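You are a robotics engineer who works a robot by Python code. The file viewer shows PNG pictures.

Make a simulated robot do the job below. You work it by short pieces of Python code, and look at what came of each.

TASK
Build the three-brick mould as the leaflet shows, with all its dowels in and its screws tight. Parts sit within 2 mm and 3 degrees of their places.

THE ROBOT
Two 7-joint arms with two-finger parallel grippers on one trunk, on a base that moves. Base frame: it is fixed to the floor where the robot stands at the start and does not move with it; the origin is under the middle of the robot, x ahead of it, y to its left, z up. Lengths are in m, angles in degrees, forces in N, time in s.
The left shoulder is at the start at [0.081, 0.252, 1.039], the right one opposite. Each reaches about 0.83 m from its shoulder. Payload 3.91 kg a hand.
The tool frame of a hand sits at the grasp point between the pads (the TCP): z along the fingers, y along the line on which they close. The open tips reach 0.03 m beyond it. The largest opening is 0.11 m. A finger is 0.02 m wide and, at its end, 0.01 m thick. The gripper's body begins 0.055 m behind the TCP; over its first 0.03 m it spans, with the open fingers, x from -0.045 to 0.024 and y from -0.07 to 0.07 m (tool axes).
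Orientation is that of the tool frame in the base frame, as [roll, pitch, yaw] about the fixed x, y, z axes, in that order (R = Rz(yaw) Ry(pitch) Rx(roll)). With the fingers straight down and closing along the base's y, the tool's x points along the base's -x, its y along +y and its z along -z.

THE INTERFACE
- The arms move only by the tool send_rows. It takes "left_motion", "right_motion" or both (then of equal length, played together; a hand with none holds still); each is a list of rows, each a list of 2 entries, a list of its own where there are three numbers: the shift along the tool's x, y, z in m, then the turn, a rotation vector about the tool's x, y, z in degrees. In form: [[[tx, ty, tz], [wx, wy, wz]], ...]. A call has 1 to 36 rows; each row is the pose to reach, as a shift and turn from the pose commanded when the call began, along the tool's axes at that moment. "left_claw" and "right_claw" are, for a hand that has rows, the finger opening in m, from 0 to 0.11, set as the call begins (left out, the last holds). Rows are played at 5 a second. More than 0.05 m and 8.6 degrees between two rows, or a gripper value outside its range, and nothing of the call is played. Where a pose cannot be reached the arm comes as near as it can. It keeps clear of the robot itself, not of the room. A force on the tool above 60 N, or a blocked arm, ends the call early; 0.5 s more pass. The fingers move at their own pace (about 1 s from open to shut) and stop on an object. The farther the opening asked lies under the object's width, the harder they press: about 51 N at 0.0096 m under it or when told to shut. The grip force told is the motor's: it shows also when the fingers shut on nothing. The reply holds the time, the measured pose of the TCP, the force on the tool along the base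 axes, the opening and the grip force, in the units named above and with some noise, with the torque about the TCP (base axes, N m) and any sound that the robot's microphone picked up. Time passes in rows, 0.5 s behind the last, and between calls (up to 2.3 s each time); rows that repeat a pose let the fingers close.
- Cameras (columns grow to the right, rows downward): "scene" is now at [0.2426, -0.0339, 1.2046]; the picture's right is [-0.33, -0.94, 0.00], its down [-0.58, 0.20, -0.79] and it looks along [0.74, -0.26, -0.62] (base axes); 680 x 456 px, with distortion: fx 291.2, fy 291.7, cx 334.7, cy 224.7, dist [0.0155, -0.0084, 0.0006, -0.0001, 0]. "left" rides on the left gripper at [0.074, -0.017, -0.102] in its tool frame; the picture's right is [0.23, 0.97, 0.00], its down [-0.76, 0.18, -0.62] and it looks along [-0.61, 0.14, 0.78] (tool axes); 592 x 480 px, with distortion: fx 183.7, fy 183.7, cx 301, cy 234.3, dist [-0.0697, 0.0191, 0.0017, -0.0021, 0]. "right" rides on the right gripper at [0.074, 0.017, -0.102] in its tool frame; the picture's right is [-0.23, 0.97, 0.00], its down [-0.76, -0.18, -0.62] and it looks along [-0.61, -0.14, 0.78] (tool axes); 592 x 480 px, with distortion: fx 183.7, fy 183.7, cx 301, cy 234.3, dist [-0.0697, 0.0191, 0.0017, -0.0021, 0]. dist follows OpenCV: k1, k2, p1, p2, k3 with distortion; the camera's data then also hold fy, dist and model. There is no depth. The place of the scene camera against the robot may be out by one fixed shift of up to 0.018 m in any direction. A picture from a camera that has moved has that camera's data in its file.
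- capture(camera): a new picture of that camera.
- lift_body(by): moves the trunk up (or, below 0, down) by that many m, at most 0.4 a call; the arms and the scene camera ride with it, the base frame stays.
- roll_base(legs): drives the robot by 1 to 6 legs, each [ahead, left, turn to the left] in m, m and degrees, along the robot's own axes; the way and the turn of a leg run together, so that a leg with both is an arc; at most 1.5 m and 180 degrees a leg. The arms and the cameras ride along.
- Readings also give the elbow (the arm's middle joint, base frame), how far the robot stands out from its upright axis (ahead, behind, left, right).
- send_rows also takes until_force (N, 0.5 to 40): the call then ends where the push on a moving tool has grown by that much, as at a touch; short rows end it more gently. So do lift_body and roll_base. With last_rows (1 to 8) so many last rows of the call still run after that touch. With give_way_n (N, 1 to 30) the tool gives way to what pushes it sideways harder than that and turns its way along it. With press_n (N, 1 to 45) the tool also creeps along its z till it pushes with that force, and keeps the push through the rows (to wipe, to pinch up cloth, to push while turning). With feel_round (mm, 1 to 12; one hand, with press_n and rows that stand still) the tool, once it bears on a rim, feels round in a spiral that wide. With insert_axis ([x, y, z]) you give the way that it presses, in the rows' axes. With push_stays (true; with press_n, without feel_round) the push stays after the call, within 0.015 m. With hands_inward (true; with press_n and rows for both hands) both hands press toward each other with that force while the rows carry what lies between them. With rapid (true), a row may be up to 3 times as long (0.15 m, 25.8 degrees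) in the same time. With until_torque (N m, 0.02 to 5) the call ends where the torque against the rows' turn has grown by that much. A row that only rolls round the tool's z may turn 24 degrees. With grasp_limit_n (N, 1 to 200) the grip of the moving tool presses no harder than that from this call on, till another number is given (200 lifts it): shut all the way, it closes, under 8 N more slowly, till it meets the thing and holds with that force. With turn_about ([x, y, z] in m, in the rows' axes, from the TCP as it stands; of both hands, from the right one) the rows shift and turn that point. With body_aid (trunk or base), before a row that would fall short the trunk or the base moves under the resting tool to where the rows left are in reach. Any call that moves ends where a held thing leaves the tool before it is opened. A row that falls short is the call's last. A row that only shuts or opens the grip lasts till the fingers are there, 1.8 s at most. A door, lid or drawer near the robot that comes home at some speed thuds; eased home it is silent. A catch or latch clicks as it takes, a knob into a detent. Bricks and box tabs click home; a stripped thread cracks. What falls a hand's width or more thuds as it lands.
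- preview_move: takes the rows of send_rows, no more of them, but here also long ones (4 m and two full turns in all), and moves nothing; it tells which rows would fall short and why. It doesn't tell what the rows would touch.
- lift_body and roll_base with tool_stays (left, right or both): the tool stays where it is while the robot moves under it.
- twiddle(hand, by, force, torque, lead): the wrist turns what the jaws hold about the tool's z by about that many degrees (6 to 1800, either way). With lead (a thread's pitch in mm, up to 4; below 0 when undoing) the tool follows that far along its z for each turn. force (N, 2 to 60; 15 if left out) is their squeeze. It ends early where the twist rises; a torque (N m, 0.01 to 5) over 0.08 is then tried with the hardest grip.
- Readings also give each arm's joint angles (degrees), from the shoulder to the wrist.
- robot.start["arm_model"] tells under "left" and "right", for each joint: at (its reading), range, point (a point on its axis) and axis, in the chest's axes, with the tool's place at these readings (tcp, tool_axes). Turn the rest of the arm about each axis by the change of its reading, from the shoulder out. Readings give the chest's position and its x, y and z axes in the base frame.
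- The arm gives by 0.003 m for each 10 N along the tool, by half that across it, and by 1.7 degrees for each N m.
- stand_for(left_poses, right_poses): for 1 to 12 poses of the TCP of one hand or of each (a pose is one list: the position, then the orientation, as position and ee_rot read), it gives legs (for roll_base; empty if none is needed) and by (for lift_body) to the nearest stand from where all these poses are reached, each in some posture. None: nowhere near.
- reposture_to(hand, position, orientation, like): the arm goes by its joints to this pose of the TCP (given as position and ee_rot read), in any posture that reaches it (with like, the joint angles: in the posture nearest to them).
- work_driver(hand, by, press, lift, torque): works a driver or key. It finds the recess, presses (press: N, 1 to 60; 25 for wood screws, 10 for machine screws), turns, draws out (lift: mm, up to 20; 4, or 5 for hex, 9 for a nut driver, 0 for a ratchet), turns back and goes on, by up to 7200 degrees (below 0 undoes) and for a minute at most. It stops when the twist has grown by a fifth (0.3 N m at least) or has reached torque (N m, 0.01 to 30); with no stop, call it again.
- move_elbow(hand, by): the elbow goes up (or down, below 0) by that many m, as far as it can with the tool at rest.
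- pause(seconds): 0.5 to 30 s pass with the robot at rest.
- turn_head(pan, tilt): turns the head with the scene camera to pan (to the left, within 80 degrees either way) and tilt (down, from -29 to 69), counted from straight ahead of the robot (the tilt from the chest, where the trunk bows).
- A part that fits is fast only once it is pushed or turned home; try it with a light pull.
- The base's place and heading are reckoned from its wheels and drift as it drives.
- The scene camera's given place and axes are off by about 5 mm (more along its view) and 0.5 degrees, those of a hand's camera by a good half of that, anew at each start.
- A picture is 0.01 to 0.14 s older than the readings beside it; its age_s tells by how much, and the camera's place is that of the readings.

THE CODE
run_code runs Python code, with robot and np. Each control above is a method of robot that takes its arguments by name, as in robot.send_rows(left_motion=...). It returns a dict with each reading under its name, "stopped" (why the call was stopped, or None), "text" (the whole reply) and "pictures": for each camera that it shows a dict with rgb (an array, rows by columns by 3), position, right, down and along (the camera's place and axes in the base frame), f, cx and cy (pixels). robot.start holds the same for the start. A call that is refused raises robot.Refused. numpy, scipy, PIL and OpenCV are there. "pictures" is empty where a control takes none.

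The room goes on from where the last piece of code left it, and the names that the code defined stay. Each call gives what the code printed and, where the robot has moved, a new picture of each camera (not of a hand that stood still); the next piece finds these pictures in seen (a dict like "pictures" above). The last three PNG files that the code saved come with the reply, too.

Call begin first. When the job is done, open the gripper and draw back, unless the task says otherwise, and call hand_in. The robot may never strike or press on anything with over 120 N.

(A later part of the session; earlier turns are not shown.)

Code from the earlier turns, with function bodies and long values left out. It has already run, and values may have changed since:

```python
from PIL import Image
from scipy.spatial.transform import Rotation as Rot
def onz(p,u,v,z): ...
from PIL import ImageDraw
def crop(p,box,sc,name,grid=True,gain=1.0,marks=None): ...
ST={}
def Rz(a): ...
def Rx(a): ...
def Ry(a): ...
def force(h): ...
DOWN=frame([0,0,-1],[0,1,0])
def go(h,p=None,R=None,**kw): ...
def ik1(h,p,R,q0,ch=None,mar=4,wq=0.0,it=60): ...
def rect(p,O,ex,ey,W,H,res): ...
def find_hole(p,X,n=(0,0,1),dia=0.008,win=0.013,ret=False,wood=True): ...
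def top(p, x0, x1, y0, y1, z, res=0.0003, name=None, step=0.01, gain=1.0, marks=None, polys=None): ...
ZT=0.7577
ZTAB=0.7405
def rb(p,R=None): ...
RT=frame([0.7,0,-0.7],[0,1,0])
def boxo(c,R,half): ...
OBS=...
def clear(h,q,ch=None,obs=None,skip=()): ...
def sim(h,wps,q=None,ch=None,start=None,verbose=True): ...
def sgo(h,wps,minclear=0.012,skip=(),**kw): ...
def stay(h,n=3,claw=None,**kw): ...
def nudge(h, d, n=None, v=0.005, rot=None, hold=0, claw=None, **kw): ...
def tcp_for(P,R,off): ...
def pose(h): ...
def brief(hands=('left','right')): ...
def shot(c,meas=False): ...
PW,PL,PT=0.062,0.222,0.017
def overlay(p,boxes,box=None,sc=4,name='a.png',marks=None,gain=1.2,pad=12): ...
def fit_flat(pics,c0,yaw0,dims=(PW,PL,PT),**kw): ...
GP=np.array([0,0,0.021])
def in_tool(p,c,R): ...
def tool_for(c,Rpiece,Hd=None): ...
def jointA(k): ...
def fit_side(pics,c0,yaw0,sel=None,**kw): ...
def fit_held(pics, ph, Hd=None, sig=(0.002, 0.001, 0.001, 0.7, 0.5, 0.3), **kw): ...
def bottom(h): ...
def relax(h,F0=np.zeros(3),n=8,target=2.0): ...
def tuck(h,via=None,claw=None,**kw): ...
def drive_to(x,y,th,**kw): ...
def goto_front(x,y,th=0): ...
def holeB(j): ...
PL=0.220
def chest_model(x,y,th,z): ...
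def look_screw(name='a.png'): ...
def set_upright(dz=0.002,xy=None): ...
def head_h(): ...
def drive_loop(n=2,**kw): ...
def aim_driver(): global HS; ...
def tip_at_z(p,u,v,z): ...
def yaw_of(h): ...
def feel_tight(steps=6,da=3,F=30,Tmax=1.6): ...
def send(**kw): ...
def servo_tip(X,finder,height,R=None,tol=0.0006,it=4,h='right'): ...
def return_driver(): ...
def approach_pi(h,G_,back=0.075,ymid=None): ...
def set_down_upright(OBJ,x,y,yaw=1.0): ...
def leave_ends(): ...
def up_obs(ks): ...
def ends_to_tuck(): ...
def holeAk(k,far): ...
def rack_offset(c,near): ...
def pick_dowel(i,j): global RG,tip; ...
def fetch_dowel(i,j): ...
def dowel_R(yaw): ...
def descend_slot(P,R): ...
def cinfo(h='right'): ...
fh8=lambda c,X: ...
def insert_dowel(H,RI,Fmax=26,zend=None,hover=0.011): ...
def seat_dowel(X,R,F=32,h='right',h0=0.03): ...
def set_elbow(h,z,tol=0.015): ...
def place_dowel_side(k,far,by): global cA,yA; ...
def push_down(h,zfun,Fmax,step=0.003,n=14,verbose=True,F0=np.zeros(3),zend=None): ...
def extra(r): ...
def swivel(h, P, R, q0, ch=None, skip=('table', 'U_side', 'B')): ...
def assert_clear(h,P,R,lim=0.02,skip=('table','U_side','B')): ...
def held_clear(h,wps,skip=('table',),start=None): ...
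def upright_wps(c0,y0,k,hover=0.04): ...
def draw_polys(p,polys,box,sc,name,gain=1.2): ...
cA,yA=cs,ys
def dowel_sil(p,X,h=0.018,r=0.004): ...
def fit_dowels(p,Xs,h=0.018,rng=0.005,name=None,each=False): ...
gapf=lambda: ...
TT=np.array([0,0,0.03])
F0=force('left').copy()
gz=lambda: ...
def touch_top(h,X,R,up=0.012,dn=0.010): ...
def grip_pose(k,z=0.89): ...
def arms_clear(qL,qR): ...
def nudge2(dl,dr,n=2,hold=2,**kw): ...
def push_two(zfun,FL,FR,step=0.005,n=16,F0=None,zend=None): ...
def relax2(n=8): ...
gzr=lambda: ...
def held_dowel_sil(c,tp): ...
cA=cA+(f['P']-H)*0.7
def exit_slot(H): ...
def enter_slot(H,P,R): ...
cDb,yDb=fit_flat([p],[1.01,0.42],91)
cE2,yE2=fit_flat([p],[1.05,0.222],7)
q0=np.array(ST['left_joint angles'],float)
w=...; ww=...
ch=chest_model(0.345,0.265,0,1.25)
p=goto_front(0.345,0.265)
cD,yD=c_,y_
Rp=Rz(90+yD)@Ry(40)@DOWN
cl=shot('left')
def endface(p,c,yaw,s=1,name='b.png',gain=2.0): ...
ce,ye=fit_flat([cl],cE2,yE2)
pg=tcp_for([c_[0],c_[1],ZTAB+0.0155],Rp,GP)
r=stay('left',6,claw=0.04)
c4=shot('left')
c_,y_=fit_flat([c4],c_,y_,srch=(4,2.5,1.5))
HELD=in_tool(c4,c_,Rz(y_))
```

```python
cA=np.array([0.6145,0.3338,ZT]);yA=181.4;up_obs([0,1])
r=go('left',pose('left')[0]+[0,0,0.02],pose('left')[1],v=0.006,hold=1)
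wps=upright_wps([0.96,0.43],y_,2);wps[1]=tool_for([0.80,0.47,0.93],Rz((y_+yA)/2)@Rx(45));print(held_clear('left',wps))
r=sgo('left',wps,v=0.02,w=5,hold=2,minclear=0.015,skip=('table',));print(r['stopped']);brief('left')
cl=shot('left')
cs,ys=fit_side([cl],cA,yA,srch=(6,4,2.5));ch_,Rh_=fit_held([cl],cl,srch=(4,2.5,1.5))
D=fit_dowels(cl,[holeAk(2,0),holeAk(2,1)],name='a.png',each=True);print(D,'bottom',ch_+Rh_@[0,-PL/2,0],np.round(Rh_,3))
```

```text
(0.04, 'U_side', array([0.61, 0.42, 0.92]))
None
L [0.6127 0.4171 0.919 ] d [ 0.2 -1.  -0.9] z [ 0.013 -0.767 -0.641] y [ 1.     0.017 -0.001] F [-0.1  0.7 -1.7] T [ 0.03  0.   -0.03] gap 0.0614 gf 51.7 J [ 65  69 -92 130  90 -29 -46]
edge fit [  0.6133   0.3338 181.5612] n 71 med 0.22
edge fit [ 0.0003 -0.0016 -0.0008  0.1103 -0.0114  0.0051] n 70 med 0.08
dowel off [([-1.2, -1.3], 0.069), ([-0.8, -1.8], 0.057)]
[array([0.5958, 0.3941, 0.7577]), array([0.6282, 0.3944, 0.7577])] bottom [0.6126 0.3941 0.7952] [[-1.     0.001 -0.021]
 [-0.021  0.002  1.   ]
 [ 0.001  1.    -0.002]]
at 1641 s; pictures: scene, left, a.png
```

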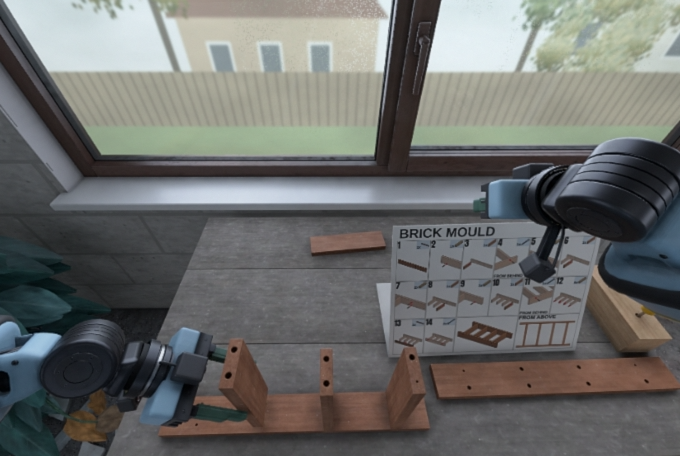

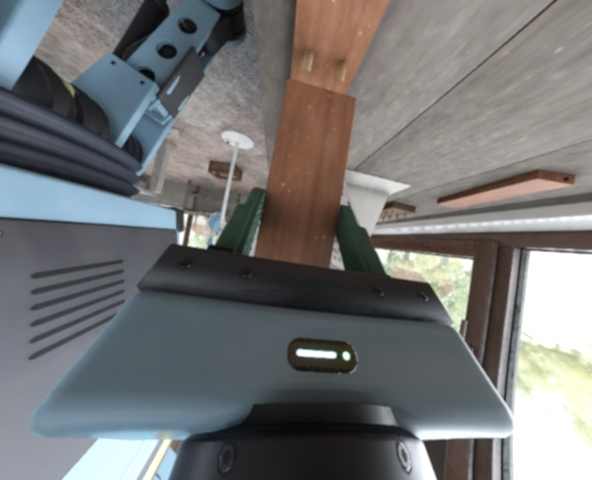

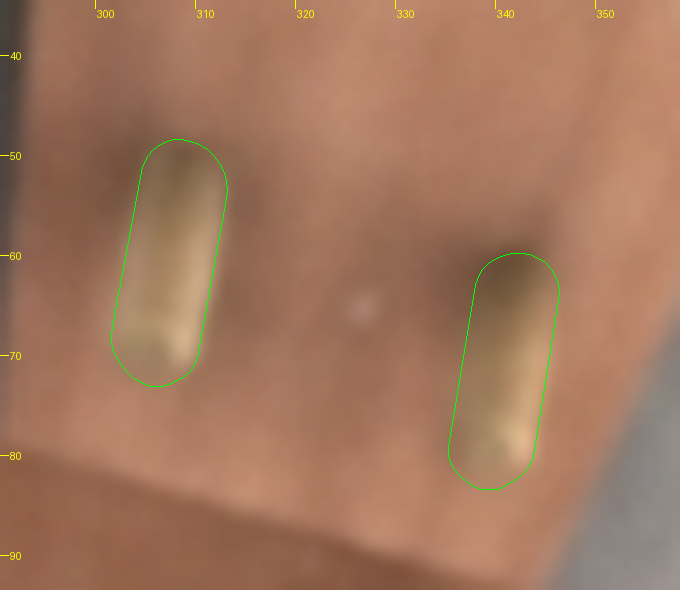

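```python
def lower_on(k,far_list=(0,1)):
    global cA,F0,gapf
    go('left',*tool_for(jointA(k)+[0,0,PL/2+0.025],Rz(yA)@Rx(90)),v=0.006,hold=3)
    for it in range(4):
        cl=shot('left');ch_,Rh_=fit_held([cl],cl,srch=(3,2,1.5),verbose=False)
        D=fit_dowels(cl,[holeAk(k,f) for f in far_list],rng=0.003)
        B=[ch_+Rh_@[-0.016 if f else 0.016,-PL/2,0] for f in far_list]
        e=(np.mean(D,0)-[0.0002,0,0]-np.mean(B,0))*[1,1,0];print('e',np.round(e*1000,1),'gap %.1f'%((B[0][2]-ZT)*1000))
        if np.linalg.norm(e)<0.0008:break
        nudge('left',e*0.75,n=1,hold=3)
    F0=force('left').copy();gapf=lambda:bottom('left')[2]-ZT
    r=nudge('left',[0,0,-0.017],n=17,until_force=4);print(r['stopped'] is not None,'gap %.1f'%(gapf()*1000));brief('left')
    cl=shot('left');crop(cl,(270,40,380,130),8,'a.png')
J=(D[0]+D[1])/2;cA=cA+(J-jointA(2))*[0.6,1,0];HELD=in_tool(cl,ch_,Rh_)
lower_on(2)
```

```text
dowel off [-0.2  2.2] 0.063
e [-0.5  2.1 -0. ] gap 24.7
dowel off [-0.2  2.8] 0.061
e [-0.1  1.1 -0. ] gap 24.6
dowel off [-0.4  3.3] 0.06
e [-0.2  0.7 -0. ] gap 24.7
True gap 16.6
L [0.6115 0.4195 0.899 ] d [0. 0. 0.] z [ 0.021 -0.766 -0.643] y [ 1.     0.028 -0.001] F [-0.3  2.6  2.8] T [ 0.1  -0.17  0.1 ] gap 0.0614 gf 51.3 J [ 62  68 -93 128  91 -27 -49]
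at 1647 s; pictures: scene, left, a.png
```

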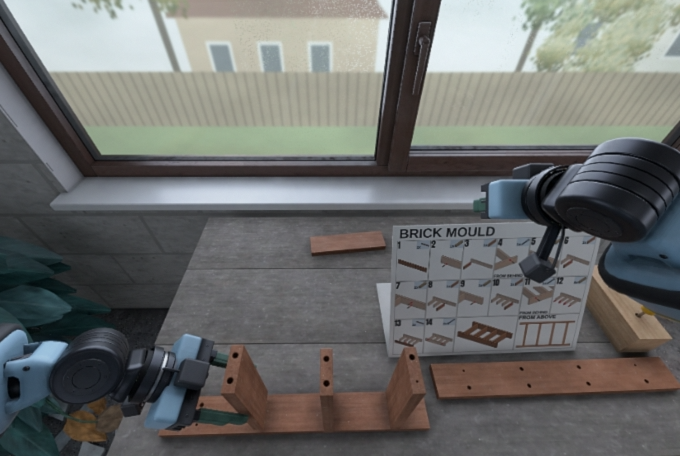

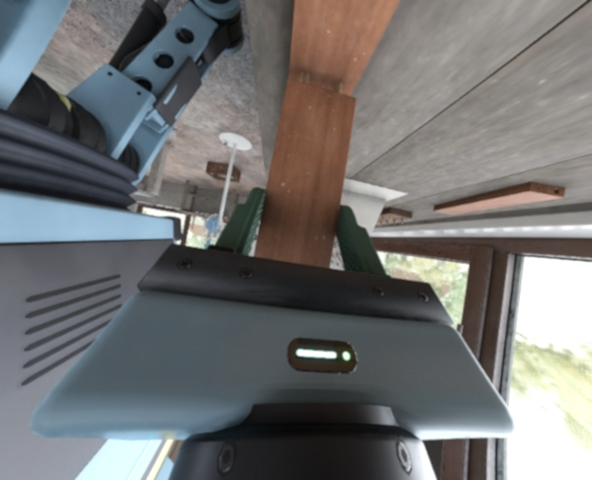

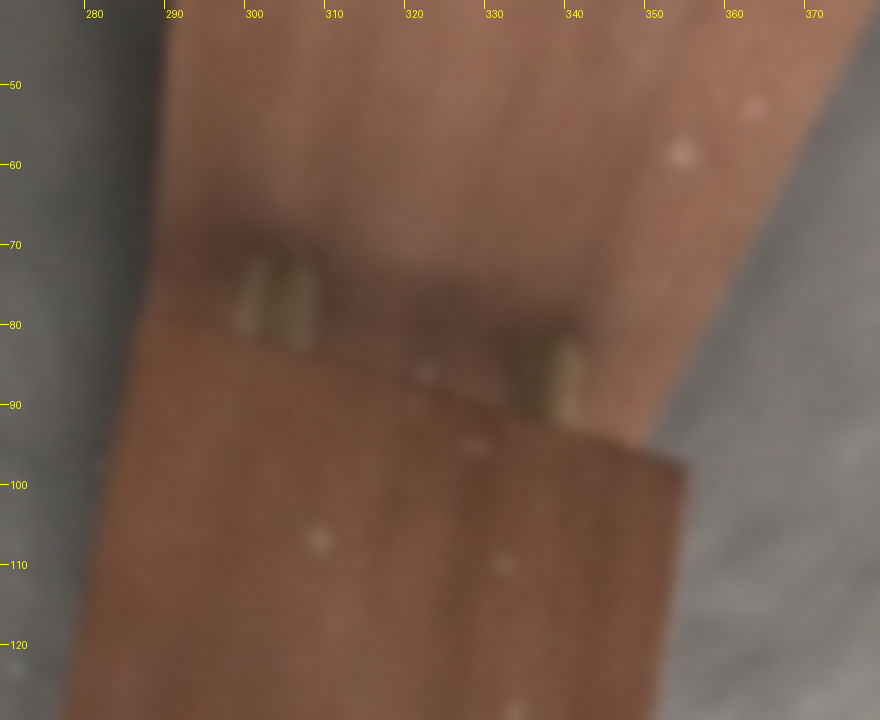

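```python
nudge('left',[0,0,0.004],n=2,hold=1);nudge('left',[-0.001,-0.0021,0],n=2,hold=3)
cl=shot('left');print(bottom('left'),J)
r=nudge('left',[0,0,-0.012],n=14,until_force=4);print(r['stopped'] is not None,'gap %.1f'%(gapf()*1000));brief('left')
cl=shot('left');crop(cl,(270,40,380,130),8,'a.png',gain=1.3)
```

```text
[0.6115 0.3943 0.7778] [0.612  0.3942 0.7577]
True gap 14.8
L [0.6119 0.4178 0.8972] d [0. 0. 0.] z [ 0.018 -0.766 -0.643] y [ 1.     0.024 -0.   ] F [ 0.4  0.6 -0.2] T [ 0.03 -0.09 -0.08] gap 0.0614 gf 50.5 J [ 62  68 -93 128  90 -26 -49]
at 1651 s; pictures: scene, a.png
```

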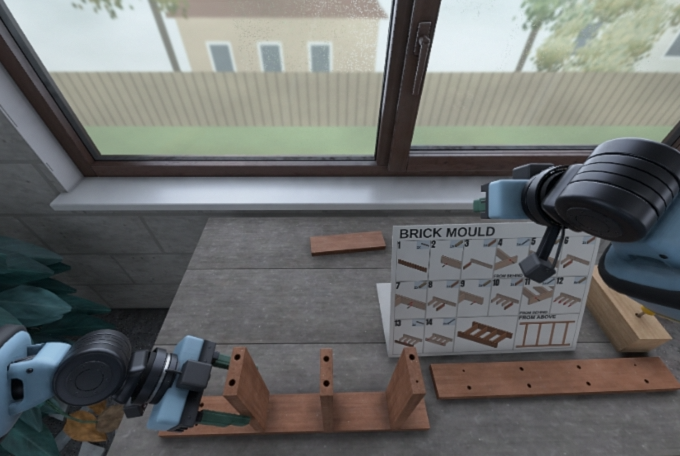

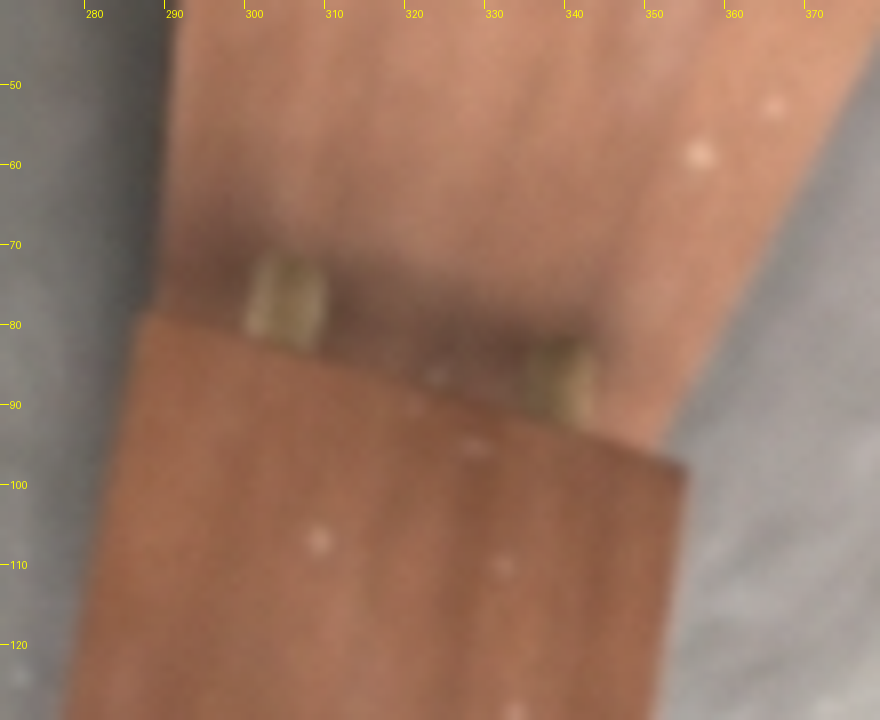

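```python
push_down('left',gapf,16,step=0.003,F0=F0)
if gapf()<0.0132: push_down('left',gapf,34,step=0.004,F0=F0)
relax('left',F0=F0);brief('left');print('gap %.1f'%(gapf()*1000))
cl=shot('left');crop(cl,(270,40,380,130),8,'a.png',gain=1.3)
```

```text
14.4@5N 11.7@12N 11.5@13N 11.8@16N lat [1. 1.]
10.6@21N 8.1@29N 7.8@30N 5.4@34N lat [-1.  4.]
L [0.612  0.4194 0.89  ] d [0. 0. 0.] z [ 0.021 -0.772 -0.635] y [1.    0.027 0.   ] F [-0.6 -1.7 -2. ] T [-0.31 -0.12  0.05] gap 0.0614 gf 50.5 J [ 61  67 -93 127  91 -26 -51]
gap 7.9
at 1662 s; pictures: scene, left, a.png
```

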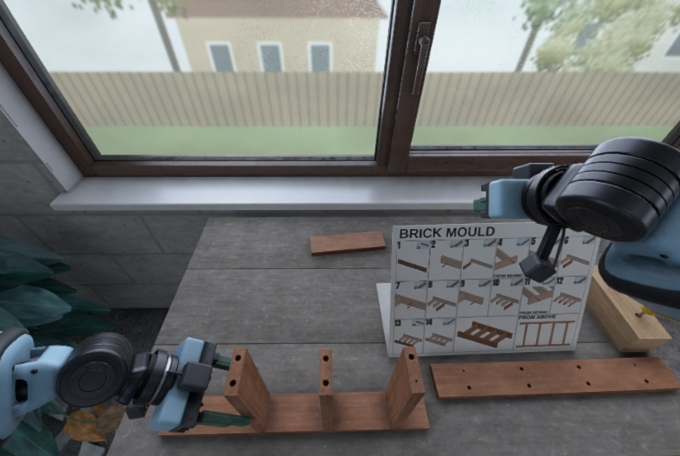

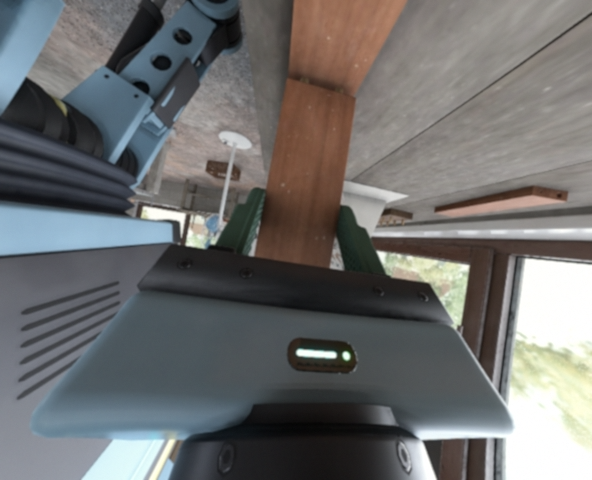

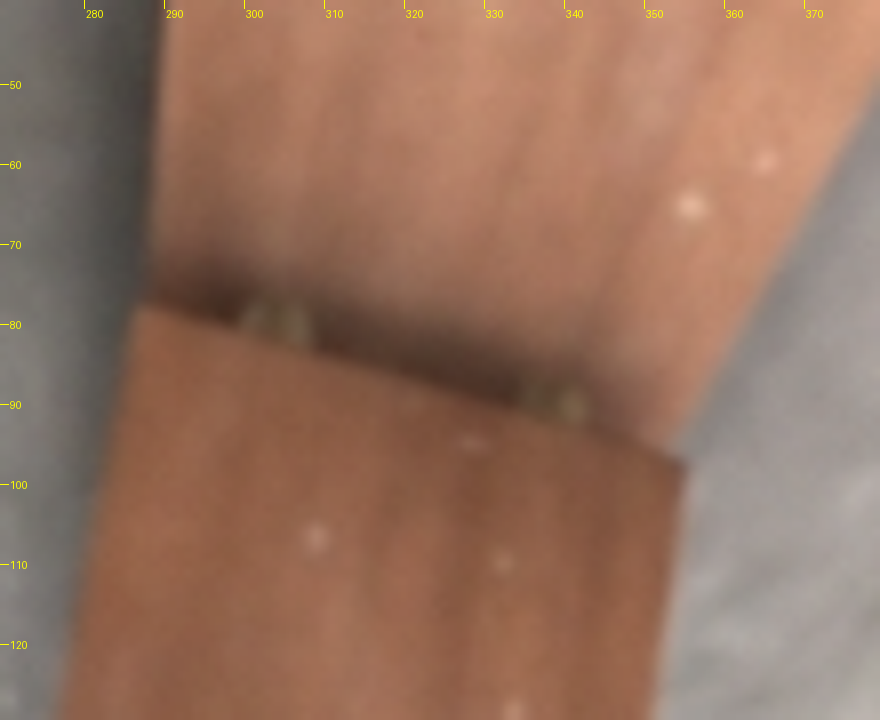

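```python
up_obs([0,1,2]);TC=jointA(2)+[0,0,PL+0.009];Rr=Rz(90)@DOWN
sgo('right',[([0.70,0.14,1.12],Rz(45)@Ry(-25)@DOWN)]);set_elbow('right',1.25);cinfo()
w=[([0.63,0.33,1.08],Rr),(tcp_for(TC+[0,0,0.03],Rr,TT),Rr)];qR,_,_=sim('right',w);print(arms_clear(ST['left_joint angles'],qR))
sgo('right',w,hold=2,claw=0.06);brief('right');cinfo()
cr=shot('right');fs=[find_hole(cr,TC+Rz(yA)@[s*0.016,0,0],wood=False,win=0.009) for s in(-1,1)];print([None if f is None else f['P'] for f in fs],TC)
```

```text
clear (0.171, 'U_0', 'body') [ 0.6  -0.22  1.25] [103.  49. -81. 136.  81. -78.  44.]
sim right err 0.0000 margin 9 clear (0.102, 'U_2', 'body') q [103.  -9. -92. 101.  91. -88.  20.]
(0.114, 'wrist', 'body')
R [0.6149 0.3941 1.0482] d [ 1.5 -0.1  0.9] z [ 0.     0.002 -1.   ] y [-1.     0.006 -0.   ] F [-0.4 -0.8  0.7] T [-0.02  0.02  0.01] gap 0.06 gf 0.0 J [103  -9 -92 100  91 -88  20]
clear (0.102, 'U_2', 'body') [0.69 0.09 1.25] [103.  -9. -92. 100.  91. -88.  20.]
[array([0.6283, 0.3944, 0.9867]), array([0.5963, 0.3934, 0.9867])] [0.6124 0.3942 0.9867]
at 1668 s; pictures: scene, right
```

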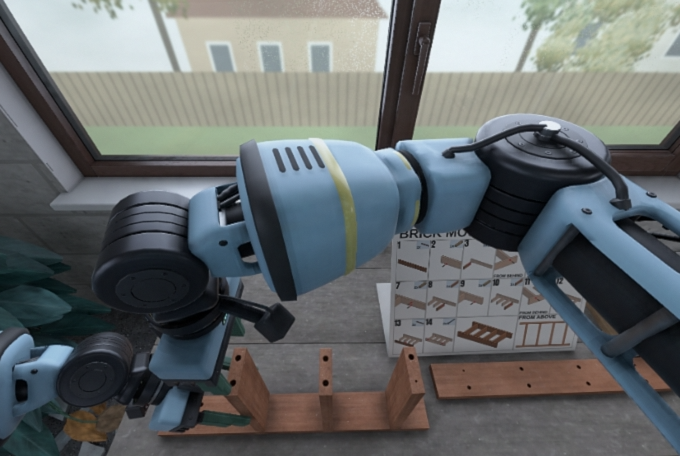

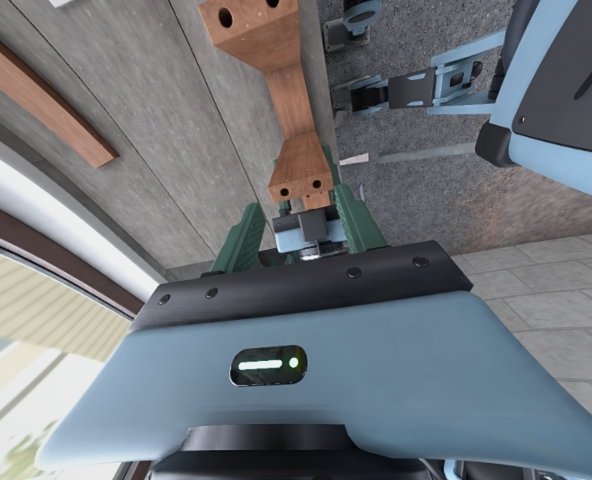

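```python
TC=(fs[0]['P']+fs[1]['P'])/2
go('right',tcp_for(TC+[0,0,0.012],Rr,TT),Rr,claw=0.0,hold=5)
r=nudge('right',[0,0,-0.02],n=14,until_force=4);print(r['stopped'] is not None,'gap %.1f'%(gzr()*1000))
push_two(gzr,35,53);brief()
relax2();print('gap %.1f'%(gzr()*1000))
cl=shot('left');crop(cl,(270,40,380,130),8,'a.png',gain=1.3)
```

```text
True gap 8.8
8.8@15+15 7.9@21+20 3.9@25+27 2.0@30+34 0.8@31+39 -0.5@30+50 -0.5@35+52 lat [-1.  4.] [ 1. -3.] None
L [0.6127 0.4188 0.8787] d [ 1.2 -3.2 13.5] z [ 0.024 -0.784 -0.62 ] y [1.    0.028 0.004] F [-0.9  3.9 34.9] T [-0.65  0.16 -0.06] gap 0.0614 gf 51.3 J [ 58  67 -92 124  96 -24 -58]
R [0.6129 0.3942 1.0072] d [-0.3  2.7 21.7] z [ 0.007  0.005 -1.   ] y [-1.    -0.003 -0.007] F [ 0.8 -3.2 51.7] T [-0.26  0.17  0.03] gap 0.0 gf 37.3 J [ 99  -9 -96 100  86 -85  19]
gap -0.5
at 1682 s; pictures: scene, right, left, a.png
```

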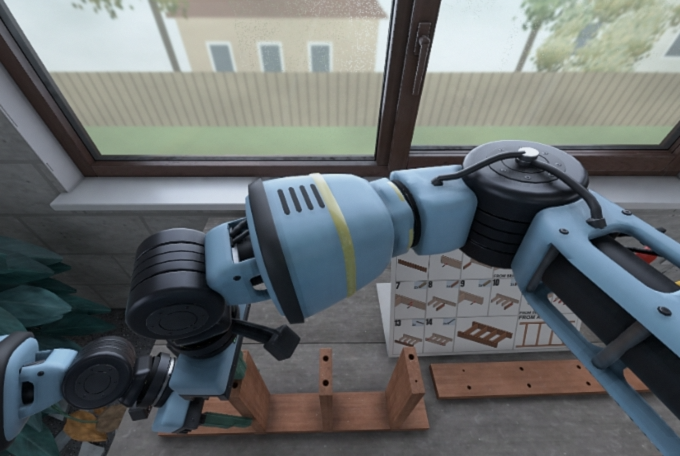

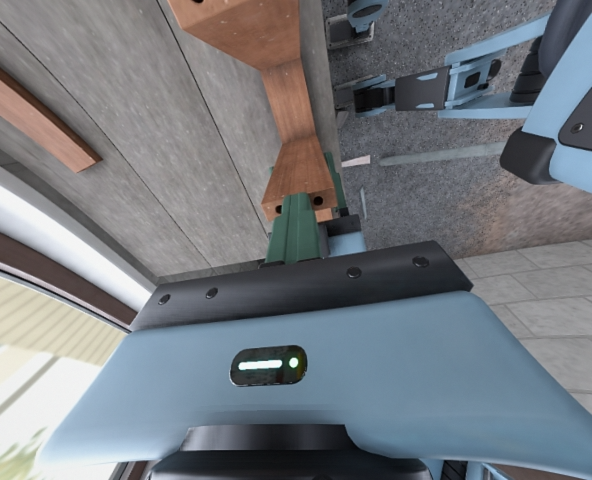

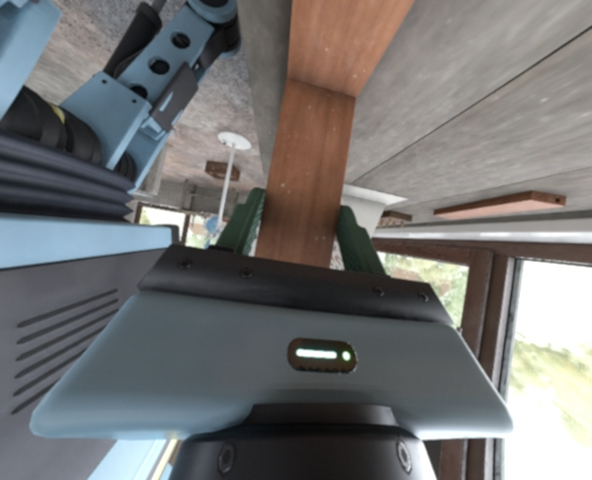

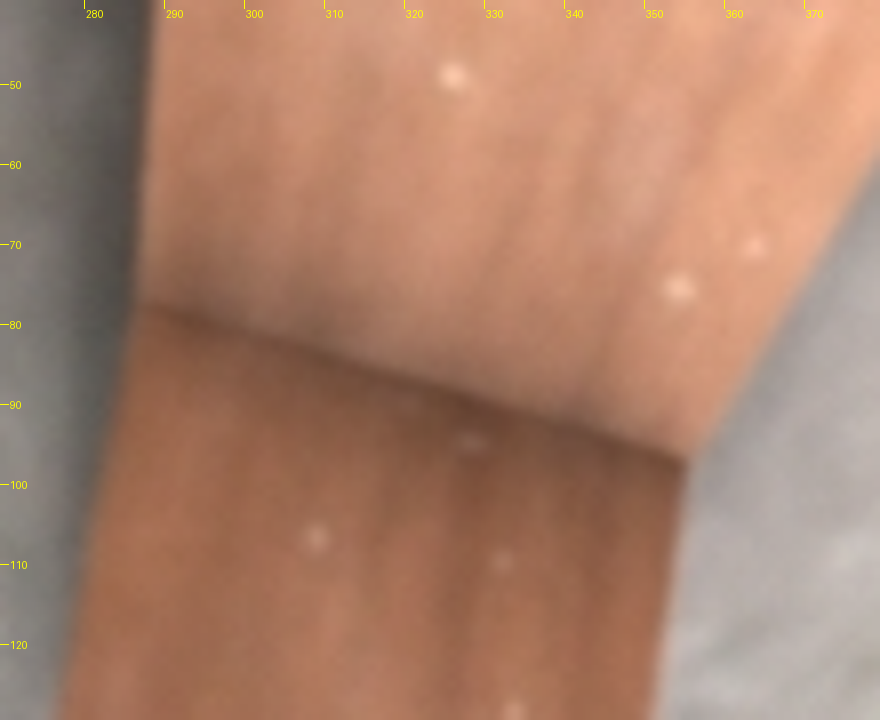

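```python
nudge('right',[0,0,0.035],v=0.01)
stay('left',5,claw=0.085)
p0,R0=pose('left');go('left',p0-R0[:,2]*0.07,R0,v=0.015)
cl=shot('left');fh=find_hole(cl,holeAk(3,1),win=0.014);print(fh)
tuck('right',via=[([0.64,0.30,1.10],Rz(70)@Ry(-15)@DOWN),([0.74,0.10,1.12],Rz(30)@Ry(-35)@DOWN)],claw=0.03)
p1=pose('left')[0];tuck('left',via=[([p1[0]+0.04,p1[1]+0.04,1.06],Rz(-70)@Ry(-45)@DOWN)],claw=0.085)
q0=np.array(ST['left_joint angles'],float)
for bx,by in((0.345,0.263),(0.38,0.2),(0.39,0.12),(0.39,0.05)):
  for yaw,lean in((-90+7.6,0),(-90+7.6,-20),(-90+7.6,-40)):
    ch=chest_model(bx,by,0,1.25);st=(np.array([bx+0.47,by+0.26,1.11]),RT)
    R=Rz(yaw)@Ry(lean)@DOWN;P=tcp_for([1.053,0.2236,ZTAB+0.0155],R,GP)
    w=[(P+[-0.03,0.05,0.15],R),(P,R)];print(bx,by,lean,end=' ')
    q,_,_=sim('left',w,q=q0,ch=ch,start=st)
```

```text
None
0.345 0.263 0 sim left err 0.1561 margin 1 clear (0.054, 'U_2', 'fore') q [ 75. -21. -74.   3.  56. -64. -56.]
0.345 0.263 -20 sim left err 0.1463 margin 3 clear (0.038, 'U_2', 'fore') q [ 72. -16. -70.   5.  78. -55. -70.]
0.345 0.263 -40 sim left err 0.1490 margin 1 clear (0.025, 'U_2', 'fore') q [ 69. -14. -56.   3.  91. -53. -91.]
0.38 0.2 0 sim left err 0.1050 margin 1 clear (0.05, 'U_2', 'up') q [ 72.  -8. -76.  23.  58. -69. -51.]
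0.38 0.2 -20 sim left err 0.0909 margin 3 clear (0.035, 'U_2', 'up') q [ 69.  -2. -71.  25.  76. -58. -63.]
0.38 0.2 -40 sim left err 0.0973 margin 1 clear (0.03, 'U_2', 'up') q [ 70.  -8. -54.   3.  93. -56. -96.]
0.39 0.12 0 sim left err 0.0786 margin 1 clear (0.037, 'leaf', 'fore') q [ 75. -11. -72.   3.  63. -64. -67.]
0.39 0.12 -20 sim left err 0.0678 margin 1 clear (0.046, 'U_2', 'up') q [ 69.   3. -65.  23.  75. -62. -72.]
0.39 0.12 -40 sim left err 0.0742 margin 1 clear (0.021, 'U_2', 'up') q [ 65.   6. -54.  23.  91. -60. -89.]
0.39 0.05 0 sim left err 0.0678 margin 2 clear (0.023, 'leaf', 'fore') q [ 75.  -5. -71.   4.  64. -65. -73.]
0.39 0.05 -20 sim left err 0.0638 margin 1 clear (0.065, 'U_1', 'up') q [ 74.  -0. -60.   3.  79. -62. -89.]
0.39 0.05 -40 sim left err 0.0749 margin 4 clear (0.034, 'U_2', 'up') q [  70.    5.  -51.    6.   96.  -65. -104.]
at 1697 s; pictures: scene, right, left
```

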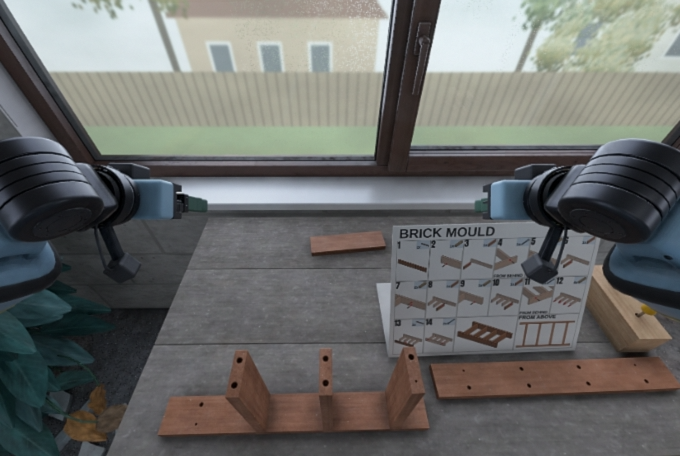

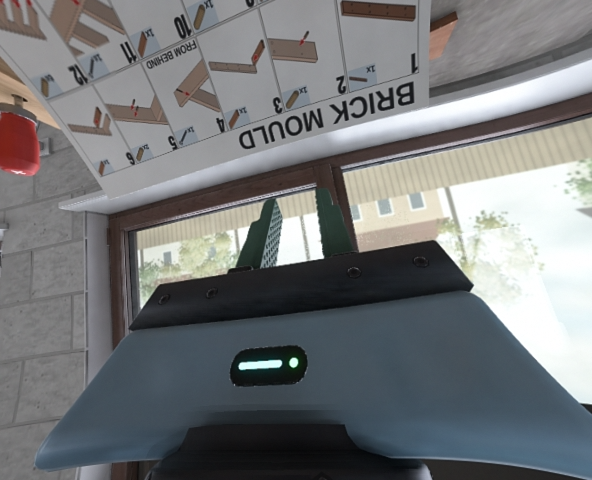

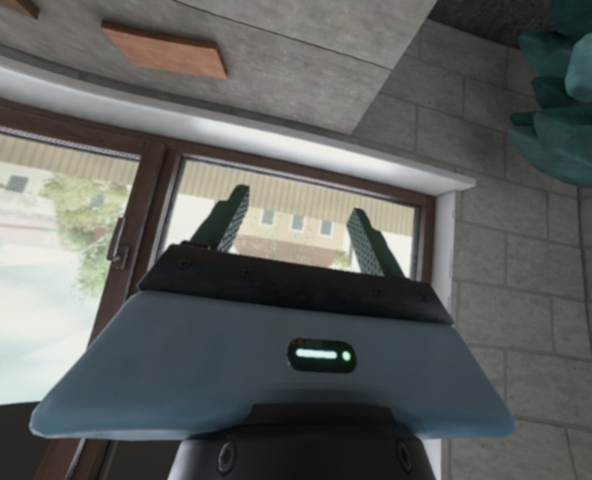

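```python
cE2,yE2=np.array([1.053,0.2236,0.7492]),7.6
for bx,by in((0.37,0.26),(0.385,0.2),(0.385,0.13)):
  for a,lean in((7.6,40),(22,40),(30,40),(30,50),(38,45)):
    ch=chest_model(bx,by,0,1.25);st=(np.array([bx+0.47,by+0.26,1.11]),RT)
    R=Rz(90+a)@Ry(lean)@DOWN;G=cE2+Rz(yE2)@[0,0.06,0];P=tcp_for([G[0],G[1],ZTAB+0.0155],R,GP)
    w=[(P+[-0.05,0.05,0.15],R),(P,R)];print(bx,by,a,lean,end=' ')
    q,_,_=sim('left',w,q=q0,ch=ch,start=st)
```

```text
0.37 0.26 7.6 40 sim left err 0.0852 margin 1 clear (0.033, 'U_2', 'up') q [ 62.  -5. -25.  23.  54. -62.  97.]
0.37 0.26 22 40 sim left err 0.0637 margin 1 clear (0.036, 'U_2', 'up') q [ 70. -10. -20.   3.  57. -47.  98.]
0.37 0.26 30 40 sim left err 0.0503 margin 1 clear (0.027, 'U_2', 'up') q [ 69. -11. -18.   3.  53. -41. 106.]
0.37 0.26 30 50 sim left err 0.0511 margin 1 clear (0.015, 'U_2', 'fore') q [ 58.  -7. -20.  23.  62. -44. 104.]
0.37 0.26 38 45 sim left err 0.0386 margin 1 clear (0.013, 'U_2', 'up') q [ 68. -11. -17.   3.  59. -34. 105.]
0.385 0.2 7.6 40 sim left err 0.0674 margin 1 clear (0.032, 'U_2', 'up') q [ 71.  -4. -19.   3.  59. -60.  82.]
0.385 0.2 22 40 sim left err 0.0390 margin 1 clear (0.011, 'U_2', 'up') q [ 61.  -2. -18.  23.  52. -56. 102.]
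0.385 0.2 30 40 sim left err 0.0241 margin 9 clear (-0.006, 'U_2', 'up') q [ 60.  -3. -13.  23.  47. -52. 109.]
0.385 0.2 30 50 sim left err 0.0264 margin 9 clear (-0.006, 'U_2', 'up') q [ 57.  -2. -10.  24.  59. -50.  97.]
0.385 0.2 38 45 sim left err 0.0087 margin 15 clear (-0.022, 'U_2', 'up') q [ 61.  -4.  -7.  17.  51. -43. 106.]
0.385 0.13 7.6 40 sim left err 0.0625 margin 4 clear (0.007, 'U_2', 'up') q [ 61.   6. -21.  26.  60. -69.  88.]
0.385 0.13 22 40 sim left err 0.0377 margin 1 clear (-0.01, 'U_2', 'up') q [ 61.   4. -15.  23.  55. -61.  97.]
0.385 0.13 30 40 sim left err 0.0254 margin 6 clear (-0.029, 'U_2', 'up') q [ 67.   1.  -9.   8.  54. -51.  95.]
0.385 0.13 30 50 sim left err 0.0273 margin 8 clear (-0.031, 'U_2', 'up') q [ 57.   4.  -7.  23.  62. -55.  92.]
0.385 0.13 38 45 sim left err 0.0055 margin 14 clear (-0.048, 'U_2', 'up') q [ 61.   2.  -3.  16.  54. -47.  98.]
at 1697 s; pictures: none, as the robot has not moved
```

```python
qe=np.array([75,11,-106,44,37,-34,-105.])
for bx,by in((0.37,0.22),(0.385,0.16),(0.385,0.08),(0.40,0.1)):
  for along,hd,lean in((0.08,-10,45),(0.08,-10,55),(0.03,-10,55),(0.03,-10,62)):
    ch=chest_model(bx,by,0,1.25)
    R=Rz(180+hd)@Ry(lean)@DOWN;G=cE2+Rz(yE2)@[0.031+0.016,along,0];P=tcp_for([G[0],G[1],ZTAB+0.014],R,TT)
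    q,e=ik1('left',P,R,qe,ch,mar=1,it=60);q2,e2=ik1('left',P+[0,0,0.025],R,q,ch,mar=1,it=60)
    print(bx,by,along,lean,np.round(P,3),'err %.4f %.4f'%(e,e2),np.round(q),clear('left',q,ch),clear('left',q,ch,skip=('table',)))
```

```text
0.37 0.22 0.08 45 [1.068 0.313 0.776] err 0.0210 0.0020 [  71.   -9. -136.    7.  103.  -13. -151.] (0.012, 'U_2', 'up') (0.012, 'U_2', 'up')
0.37 0.22 0.08 55 [1.065 0.313 0.772] err 0.0111 0.0000 [  66.  -12. -146.    3.   29.   -1.  -67.] (-0.019, 'U_2', 'fore') (-0.019, 'U_2', 'fore')
0.37 0.22 0.03 55 [1.071 0.264 0.772] err 0.0339 0.0144 [  68.  -15. -146.    3.   26.   -6.  -64.] (-0.002, 'U_2', 'fore') (-0.002, 'U_2', 'fore')
0.37 0.22 0.03 62 [1.07  0.264 0.769] err 0.0331 0.0136 [ 56. -14.  -1.  17. -94.  -5. -94.] (-0.021, 'U_2', 'fore') (-0.021, 'U_2', 'fore')
0.385 0.16 0.08 45 [1.068 0.313 0.776] err 0.0000 0.0000 [  73.    6. -110.   29.   51.  -16. -125.] (0.043, 'U_2', 'up') (0.043, 'U_2', 'up')
0.385 0.16 0.08 55 [1.065 0.313 0.772] err 0.0000 0.0000 [ 67.   9. -98.  33.  -2. -16. -86.] (0.019, 'U_2', 'up') (0.019, 'U_2', 'up')
0.385 0.16 0.03 55 [1.071 0.264 0.772] err 0.0007 0.0000 [  67.   -6. -102.   11.    4.   -8.  -88.] (0.016, 'U_2', 'up') (0.016, 'U_2', 'up')
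0.385 0.16 0.03 62 [1.07  0.264 0.769] err 0.0027 0.0105 [ 63.  -5. -94.  11. -49. -12. -44.] (0.004, 'U_2', 'up') (0.004, 'U_2', 'up')
0.385 0.08 0.08 45 [1.068 0.313 0.776] err 0.0001 0.0000 [  77.   14. -120.   33.   61.   -9. -127.] (0.053, 'table', 'body') (0.055, 'U_2', 'up')
0.385 0.08 0.08 55 [1.065 0.313 0.772] err 0.0001 0.0000 [ 66.  18. -92.  37.  -4. -10. -90.] (0.009, 'U_2', 'up') (0.009, 'U_2', 'up')
0.385 0.08 0.03 55 [1.071 0.264 0.772] err 0.0001 0.0000 [ 67.  11. -95.  30.  -2. -11. -90.] (0.013, 'U_2', 'up') (0.013, 'U_2', 'up')
0.385 0.08 0.03 62 [1.07  0.264 0.769] err 0.0001 0.0000 [ 60.  10. -77.  28. -48. -11. -62.] (-0.01, 'U_2', 'up') (-0.01, 'U_2', 'up')
0.4 0.1 0.08 45 [1.068 0.313 0.776] err 0.0000 0.0000 [  75.   18. -110.   43.   38.  -16. -113.] (0.053, 'table', 'body') (0.059, 'U_2', 'up')
0.4 0.1 0.08 55 [1.065 0.313 0.772] err 0.0000 0.0001 [ 66.  20. -96.  45.  -6. -16. -84.] (0.025, 'U_2', 'up') (0.025, 'U_2', 'up')
0.4 0.1 0.03 55 [1.071 0.264 0.772] err 0.0000 0.0000 [ 67.  13. -98.  39.  -3. -18. -84.] (0.02, 'U_2', 'up') (0.02, 'U_2', 'up')
0.4 0.1 0.03 62 [1.07  0.264 0.769] err 0.0000 0.0000 [ 62.  13. -89.  37. -33. -19. -65.] (-0.006, 'U_2', 'up') (-0.006, 'U_2', 'up')
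at 1697 s; pictures: none, as the robot has not moved
```

```python
b=cl['base'];a=np.array([-1.,0,0]);d=np.array([0,0,-1.]);O=np.array([b[0]+0.35,b[1]+0.06,1.3])
im=Image.fromarray(rect(cl,O,a,d,0.5,0.8,0.001).astype(np.uint8));dr=ImageDraw.Draw(im)
for x in np.arange(0,0.35,0.05):dr.line([(0.35-x)*1000,0,(0.35-x)*1000,800],fill=(255,255,0));dr.text(((0.35-x)*1000+2,2),'%.2f'%x,fill=(255,255,0))
for z in np.arange(0.6,1.3,0.1):dr.text((2,(1.3-z)*1000),'%.1f'%z,fill=(255,255,0))
im.save('a.png');print(cl['position'],b)
for bx,by in((0.385,0.08),(0.39,0.03),(0.39,-0.03)):
  for along,hd,lean in((0.0,7.6,42),(0.0,7.6,48),(0.015,7.6,45)):
    ch=chest_model(bx,by,0,1.25)
    R=Rz(180+hd)@Ry(lean)@DOWN;G=cE2+Rz(yE2)@[0.031+0.016,along,0];P=tcp_for([G[0],G[1],ZTAB+0.014],R,TT)
    q,e=ik1('left',P,R,qe,ch,mar=1,it=60);q2,e2=ik1('left',P+[-0.1,0.06,0.0],R,q,ch,mar=1,it=60)
    print(bx,by,along,lean,np.round(P,3),'err %.4f %.4f'%(e,e2),np.round(q),clear('left',q,ch,skip=('table',)),clear('left',q2,ch,skip=('table',)))
```

```text
[0.5894 0.6044 0.9306] [0.3454 0.2629 0.3695]
0.385 0.08 0.0 42 [1.08  0.227 0.777] err 0.0200 0.0755 [  71.   -9. -139.    4.   93.  -23. -127.] (0.013, 'U_1', 'up') (-0.003, 'U_1', 'up')
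0.385 0.08 0.0 48 [1.077 0.227 0.775] err 0.0057 0.0000 [  72.   -6. -132.   14.   55.  -22.  -96.] (0.019, 'leaf', 'fore') (0.068, 'leaf', 'fore')
0.385 0.08 0.015 45 [1.077 0.242 0.776] err 0.0029 0.0815 [  70.   -5. -102.   11.   44.  -23. -115.] (0.025, 'U_1', 'up') (-0.001, 'U_1', 'up')
0.39 0.03 0.0 42 [1.08  0.227 0.777] err 0.0001 0.0000 [  72.    2. -103.   19.   50.  -26. -119.] (0.016, 'leaf', 'fore') (0.044, 'U_2', 'fore')
0.39 0.03 0.0 48 [1.077 0.227 0.775] err 0.0001 0.0000 [  71.    6. -105.   27.   28.  -26.  -96.] (0.02, 'leaf', 'fore') (0.025, 'U_2', 'fore')
0.39 0.03 0.015 45 [1.077 0.242 0.776] err 0.0001 0.0000 [  72.    8. -105.   28.   36.  -26. -104.] (0.035, 'leaf', 'fore') (0.03, 'U_2', 'fore')
0.39 -0.03 0.0 42 [1.08  0.227 0.777] err 0.0001 0.0000 [  73.   11. -105.   26.   51.  -24. -120.] (0.013, 'leaf', 'fore') (0.039, 'U_2', 'fore')
0.39 -0.03 0.0 48 [1.077 0.227 0.775] err 0.0000 0.0000 [  72.   13. -105.   32.   28.  -23.  -97.] (0.016, 'leaf', 'fore') (0.019, 'U_2', 'fore')
0.39 -0.03 0.015 45 [1.077 0.242 0.776] err 0.0000 0.0000 [  73.   15. -106.   31.   39.  -23. -107.] (0.029, 'leaf', 'fore') (0.024, 'U_2', 'fore')
at 1697 s; pictures: a.png
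```

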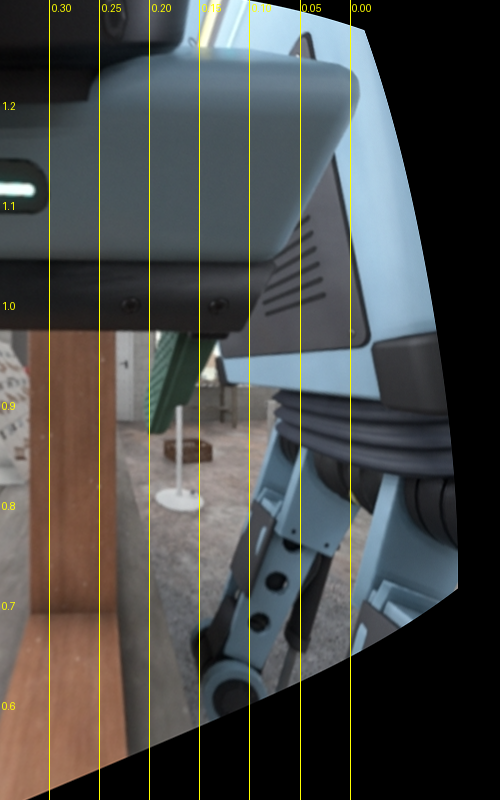

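```python
sgo('right',[(rb([0.40,-0.30,1.19]),RT)])
ch=chest_model(0.385,0.12,0,1.25);print(clear('right',ST['right_joint angles'],ch),clear('left',ST['left_joint angles'],ch))
drive_to(0.34,0.12,0);p=goto_front(0.385,0.12)
cE2,yE2=fit_flat([p],cE2,yE2)
top(p,0.68,1.2,0.0,0.66,ZTAB,res=0.0007,name='a.png',step=0.05,gain=1.3)
```

```text
(0.257, 'yel', 'up') (0.144, 'U_2', 'cam')
reloc shift [ 1.2 -0.1] rot 0.04 inl 20 / 20 med 0.15
at [0.3902 0.1168 0.1119]
edge fit [1.0525 0.2221 8.5226] n 196 med 0.18
at 1702 s; pictures: scene, right, left, a.png
```

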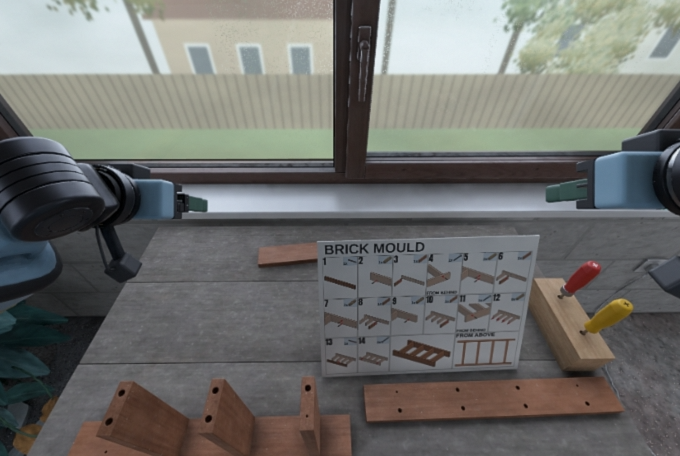

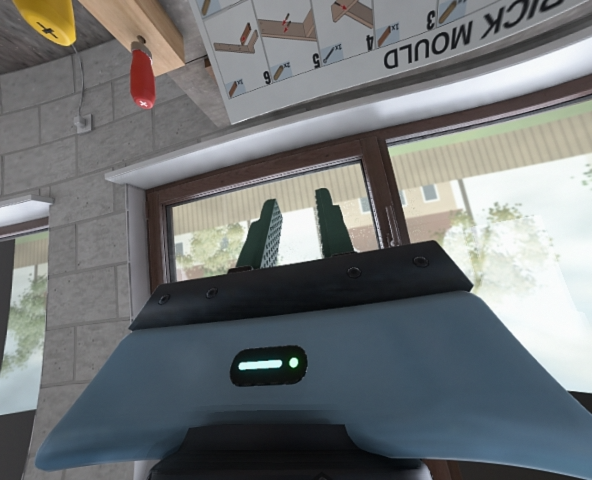

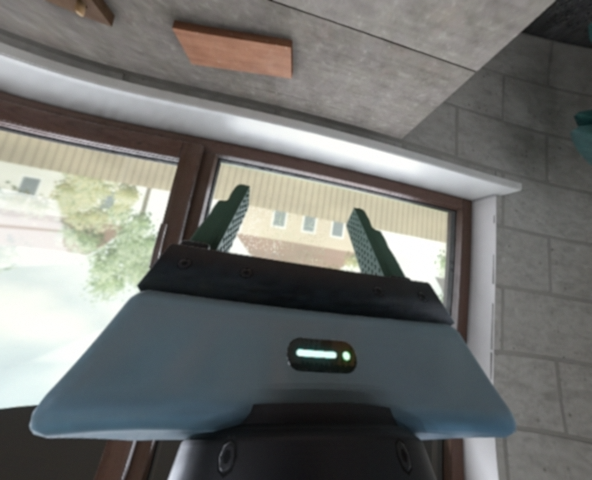

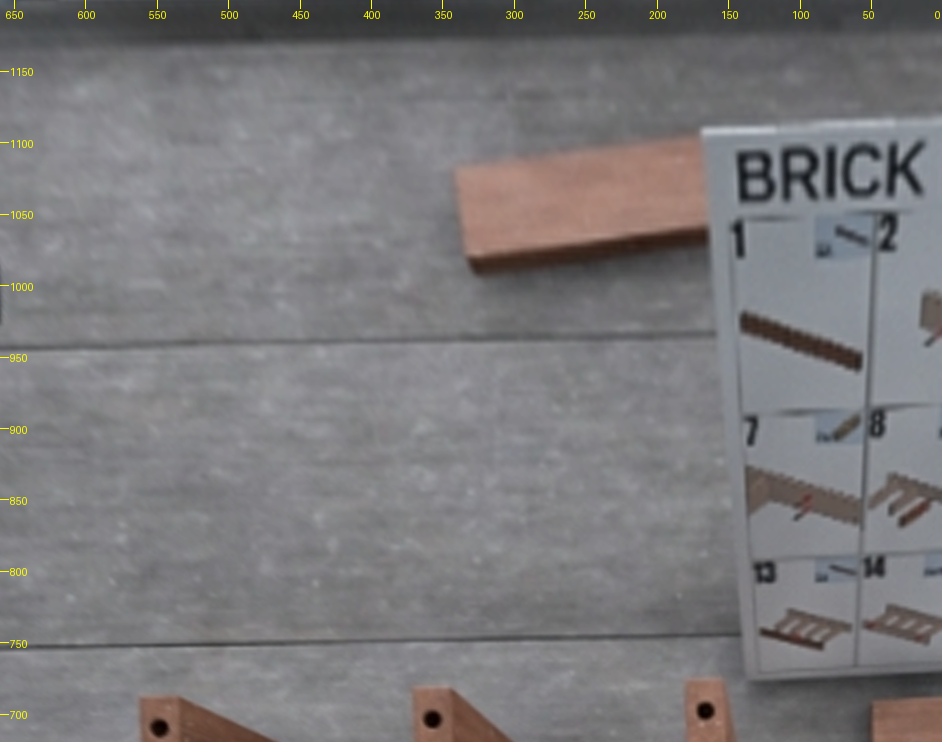

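```python
print('leaflet foot corner',onz(c4,517,352,ZTAB))
OBS['leaf_foot']=boxo([0.83,-0.07,ZTAB],Rz(2.8),[0.105,0.215,0.003])
Rk=Rz(180+5)@Ry(43)@DOWN;G=cE2+Rz(yE2)@[0.031+0.018,0.07,0];Pk=tcp_for([G[0],G[1],ZTAB+0.0135],Rk,TT);print(Pk)
sgo('left',[([0.93,0.36,1.02],Rz(120)@Ry(20)@DOWN),([0.97,0.33,0.94],Rk)],claw=0.0,minclear=0.03);set_elbow('left',1.22);cinfo('left')
sim('left',[(Pk+[0,0,0.04],Rk),(Pk,Rk)])
sgo('left',[(Pk+[0,0,0.04],Rk)],hold=1,minclear=0.025);cinfo('left');brief('left')
cl=shot('left');c_,y_=fit_flat([cl],cE2,yE2);overlay(cl,[(c_,Rz(y_),(PW,PL,PT))],name='a.png')
```

```text
leaflet foot corner [0.9113 0.1393 0.7405]
[1.0702 0.2968 0.7759]
Traceback (most recent call last):
  File "code166", line 5, in <module>
    sgo('left',[([0.93,0.36,1.02],Rz(120)@Ry(20)@DOWN),([0.97,0.33,0.94],Rk)],claw=0.0,minclear=0.03);set_elbow('left',1.22);cinfo('left')
    ~~~^^^^^^^^^^^^^^^^^^^^^^^^^^^^^^^^^^^^^^^^^^^^^^^^^^^^^^^^^^^^^^^^^^^^^^^^^^^^^^^^^^^^^^^^^^^^^^
  File "code39", line 9, in sgo
    if worst[0]<minclear or em>0.003: raise RuntimeError('unsafe %s err %.4f q %s'%(worst,em,np.round(q)))
                                      ^^^^^^^^^^^^^^^^^^^^^^^^^^^^^^^^^^^^^^^^^^^^^^^^^^^^^^^^^^^^^^^^^^^^
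RuntimeError: unsafe (-0.065, 'U_2', 'up') err 0.0001 q [ 35. -21.  11.  97. -19. -74. 171.]
at 1702 s; pictures: none, as the robot has not moved
```

```python
def roll_via(R1,n=3,sign=-1):
    # orientations from the present one to R1, rolling about the tool's z in the given sense
    R0=pose('left')[1];M=R0.T@R1;a=np.degrees(np.arctan2(M[1,0]-M[0,1],M[0,0]+M[1,1]))
    if a*sign<0:a+=360*sign
    S=Rot.from_matrix(M@Rz(-a)).as_rotvec()
    return [R0@Rot.from_rotvec(S*t).as_matrix()@Rz(a*t) for t in np.linspace(0,1,n+1)[1:]]
for sg in(-1,1):
    Rs=roll_via(Rk,3,sg);w=list(zip([[0.89,0.37,1.08],[0.93,0.36,1.02],[0.97,0.33,0.94]],Rs));sim('left',w)
```

```text
sim left err 0.0000 margin 1 clear (-0.06, 'U_2', 'fore') q [ 35. -21.  11.  97. -19. -74. 171.]
sim left err 0.0000 margin 13 clear (0.092, 'leaf', 'body') q [  82.   40.  -91.   97.   30.  -64. -101.]
at 1702 s; pictures: none, as the robot has not moved
```

```python
sgo('left',w,claw=0.0,minclear=0.03);cinfo('left')
sim('left',[(Pk+[0,0,0.04],Rk),(Pk,Rk)])
sgo('left',[(Pk+[0,0,0.04],Rk)],hold=1,minclear=0.025);cinfo('left');brief('left')
cl=shot('left');c_,y_=fit_flat([cl],cE2,yE2);overlay(cl,[(c_,Rz(y_),(PW,PL,PT))],name='a.png')
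```

```text
clear (0.094, 'leaf', 'body') [0.66 0.56 1.15] [  82.   40.  -91.   97.   30.  -64. -102.]
sim left err 0.0001 margin 27 clear (0.03, 'U_2', 'up') q [  71.    6.  -93.   29.   34.  -30. -115.]
clear (0.05, 'U_2', 'up') [0.7  0.42 1.09] [  74.   13.  -92.   45.   32.  -39. -111.]
L [1.0711 0.2965 0.8157] d [ 0.6 -0.1 -0.1] z [ 0.681  0.06  -0.73 ] y [ 0.087 -0.996 -0.   ] F [-0.6 -0.3  0.2] T [-0.    0.01 -0.03] gap 0.0 gf 39.3 J [  74   13  -92   45   32  -39 -111]
edge fit [1.0516 0.2224 7.4987] n 53 med 0.10
at 1709 s; pictures: scene, left, a.png
```

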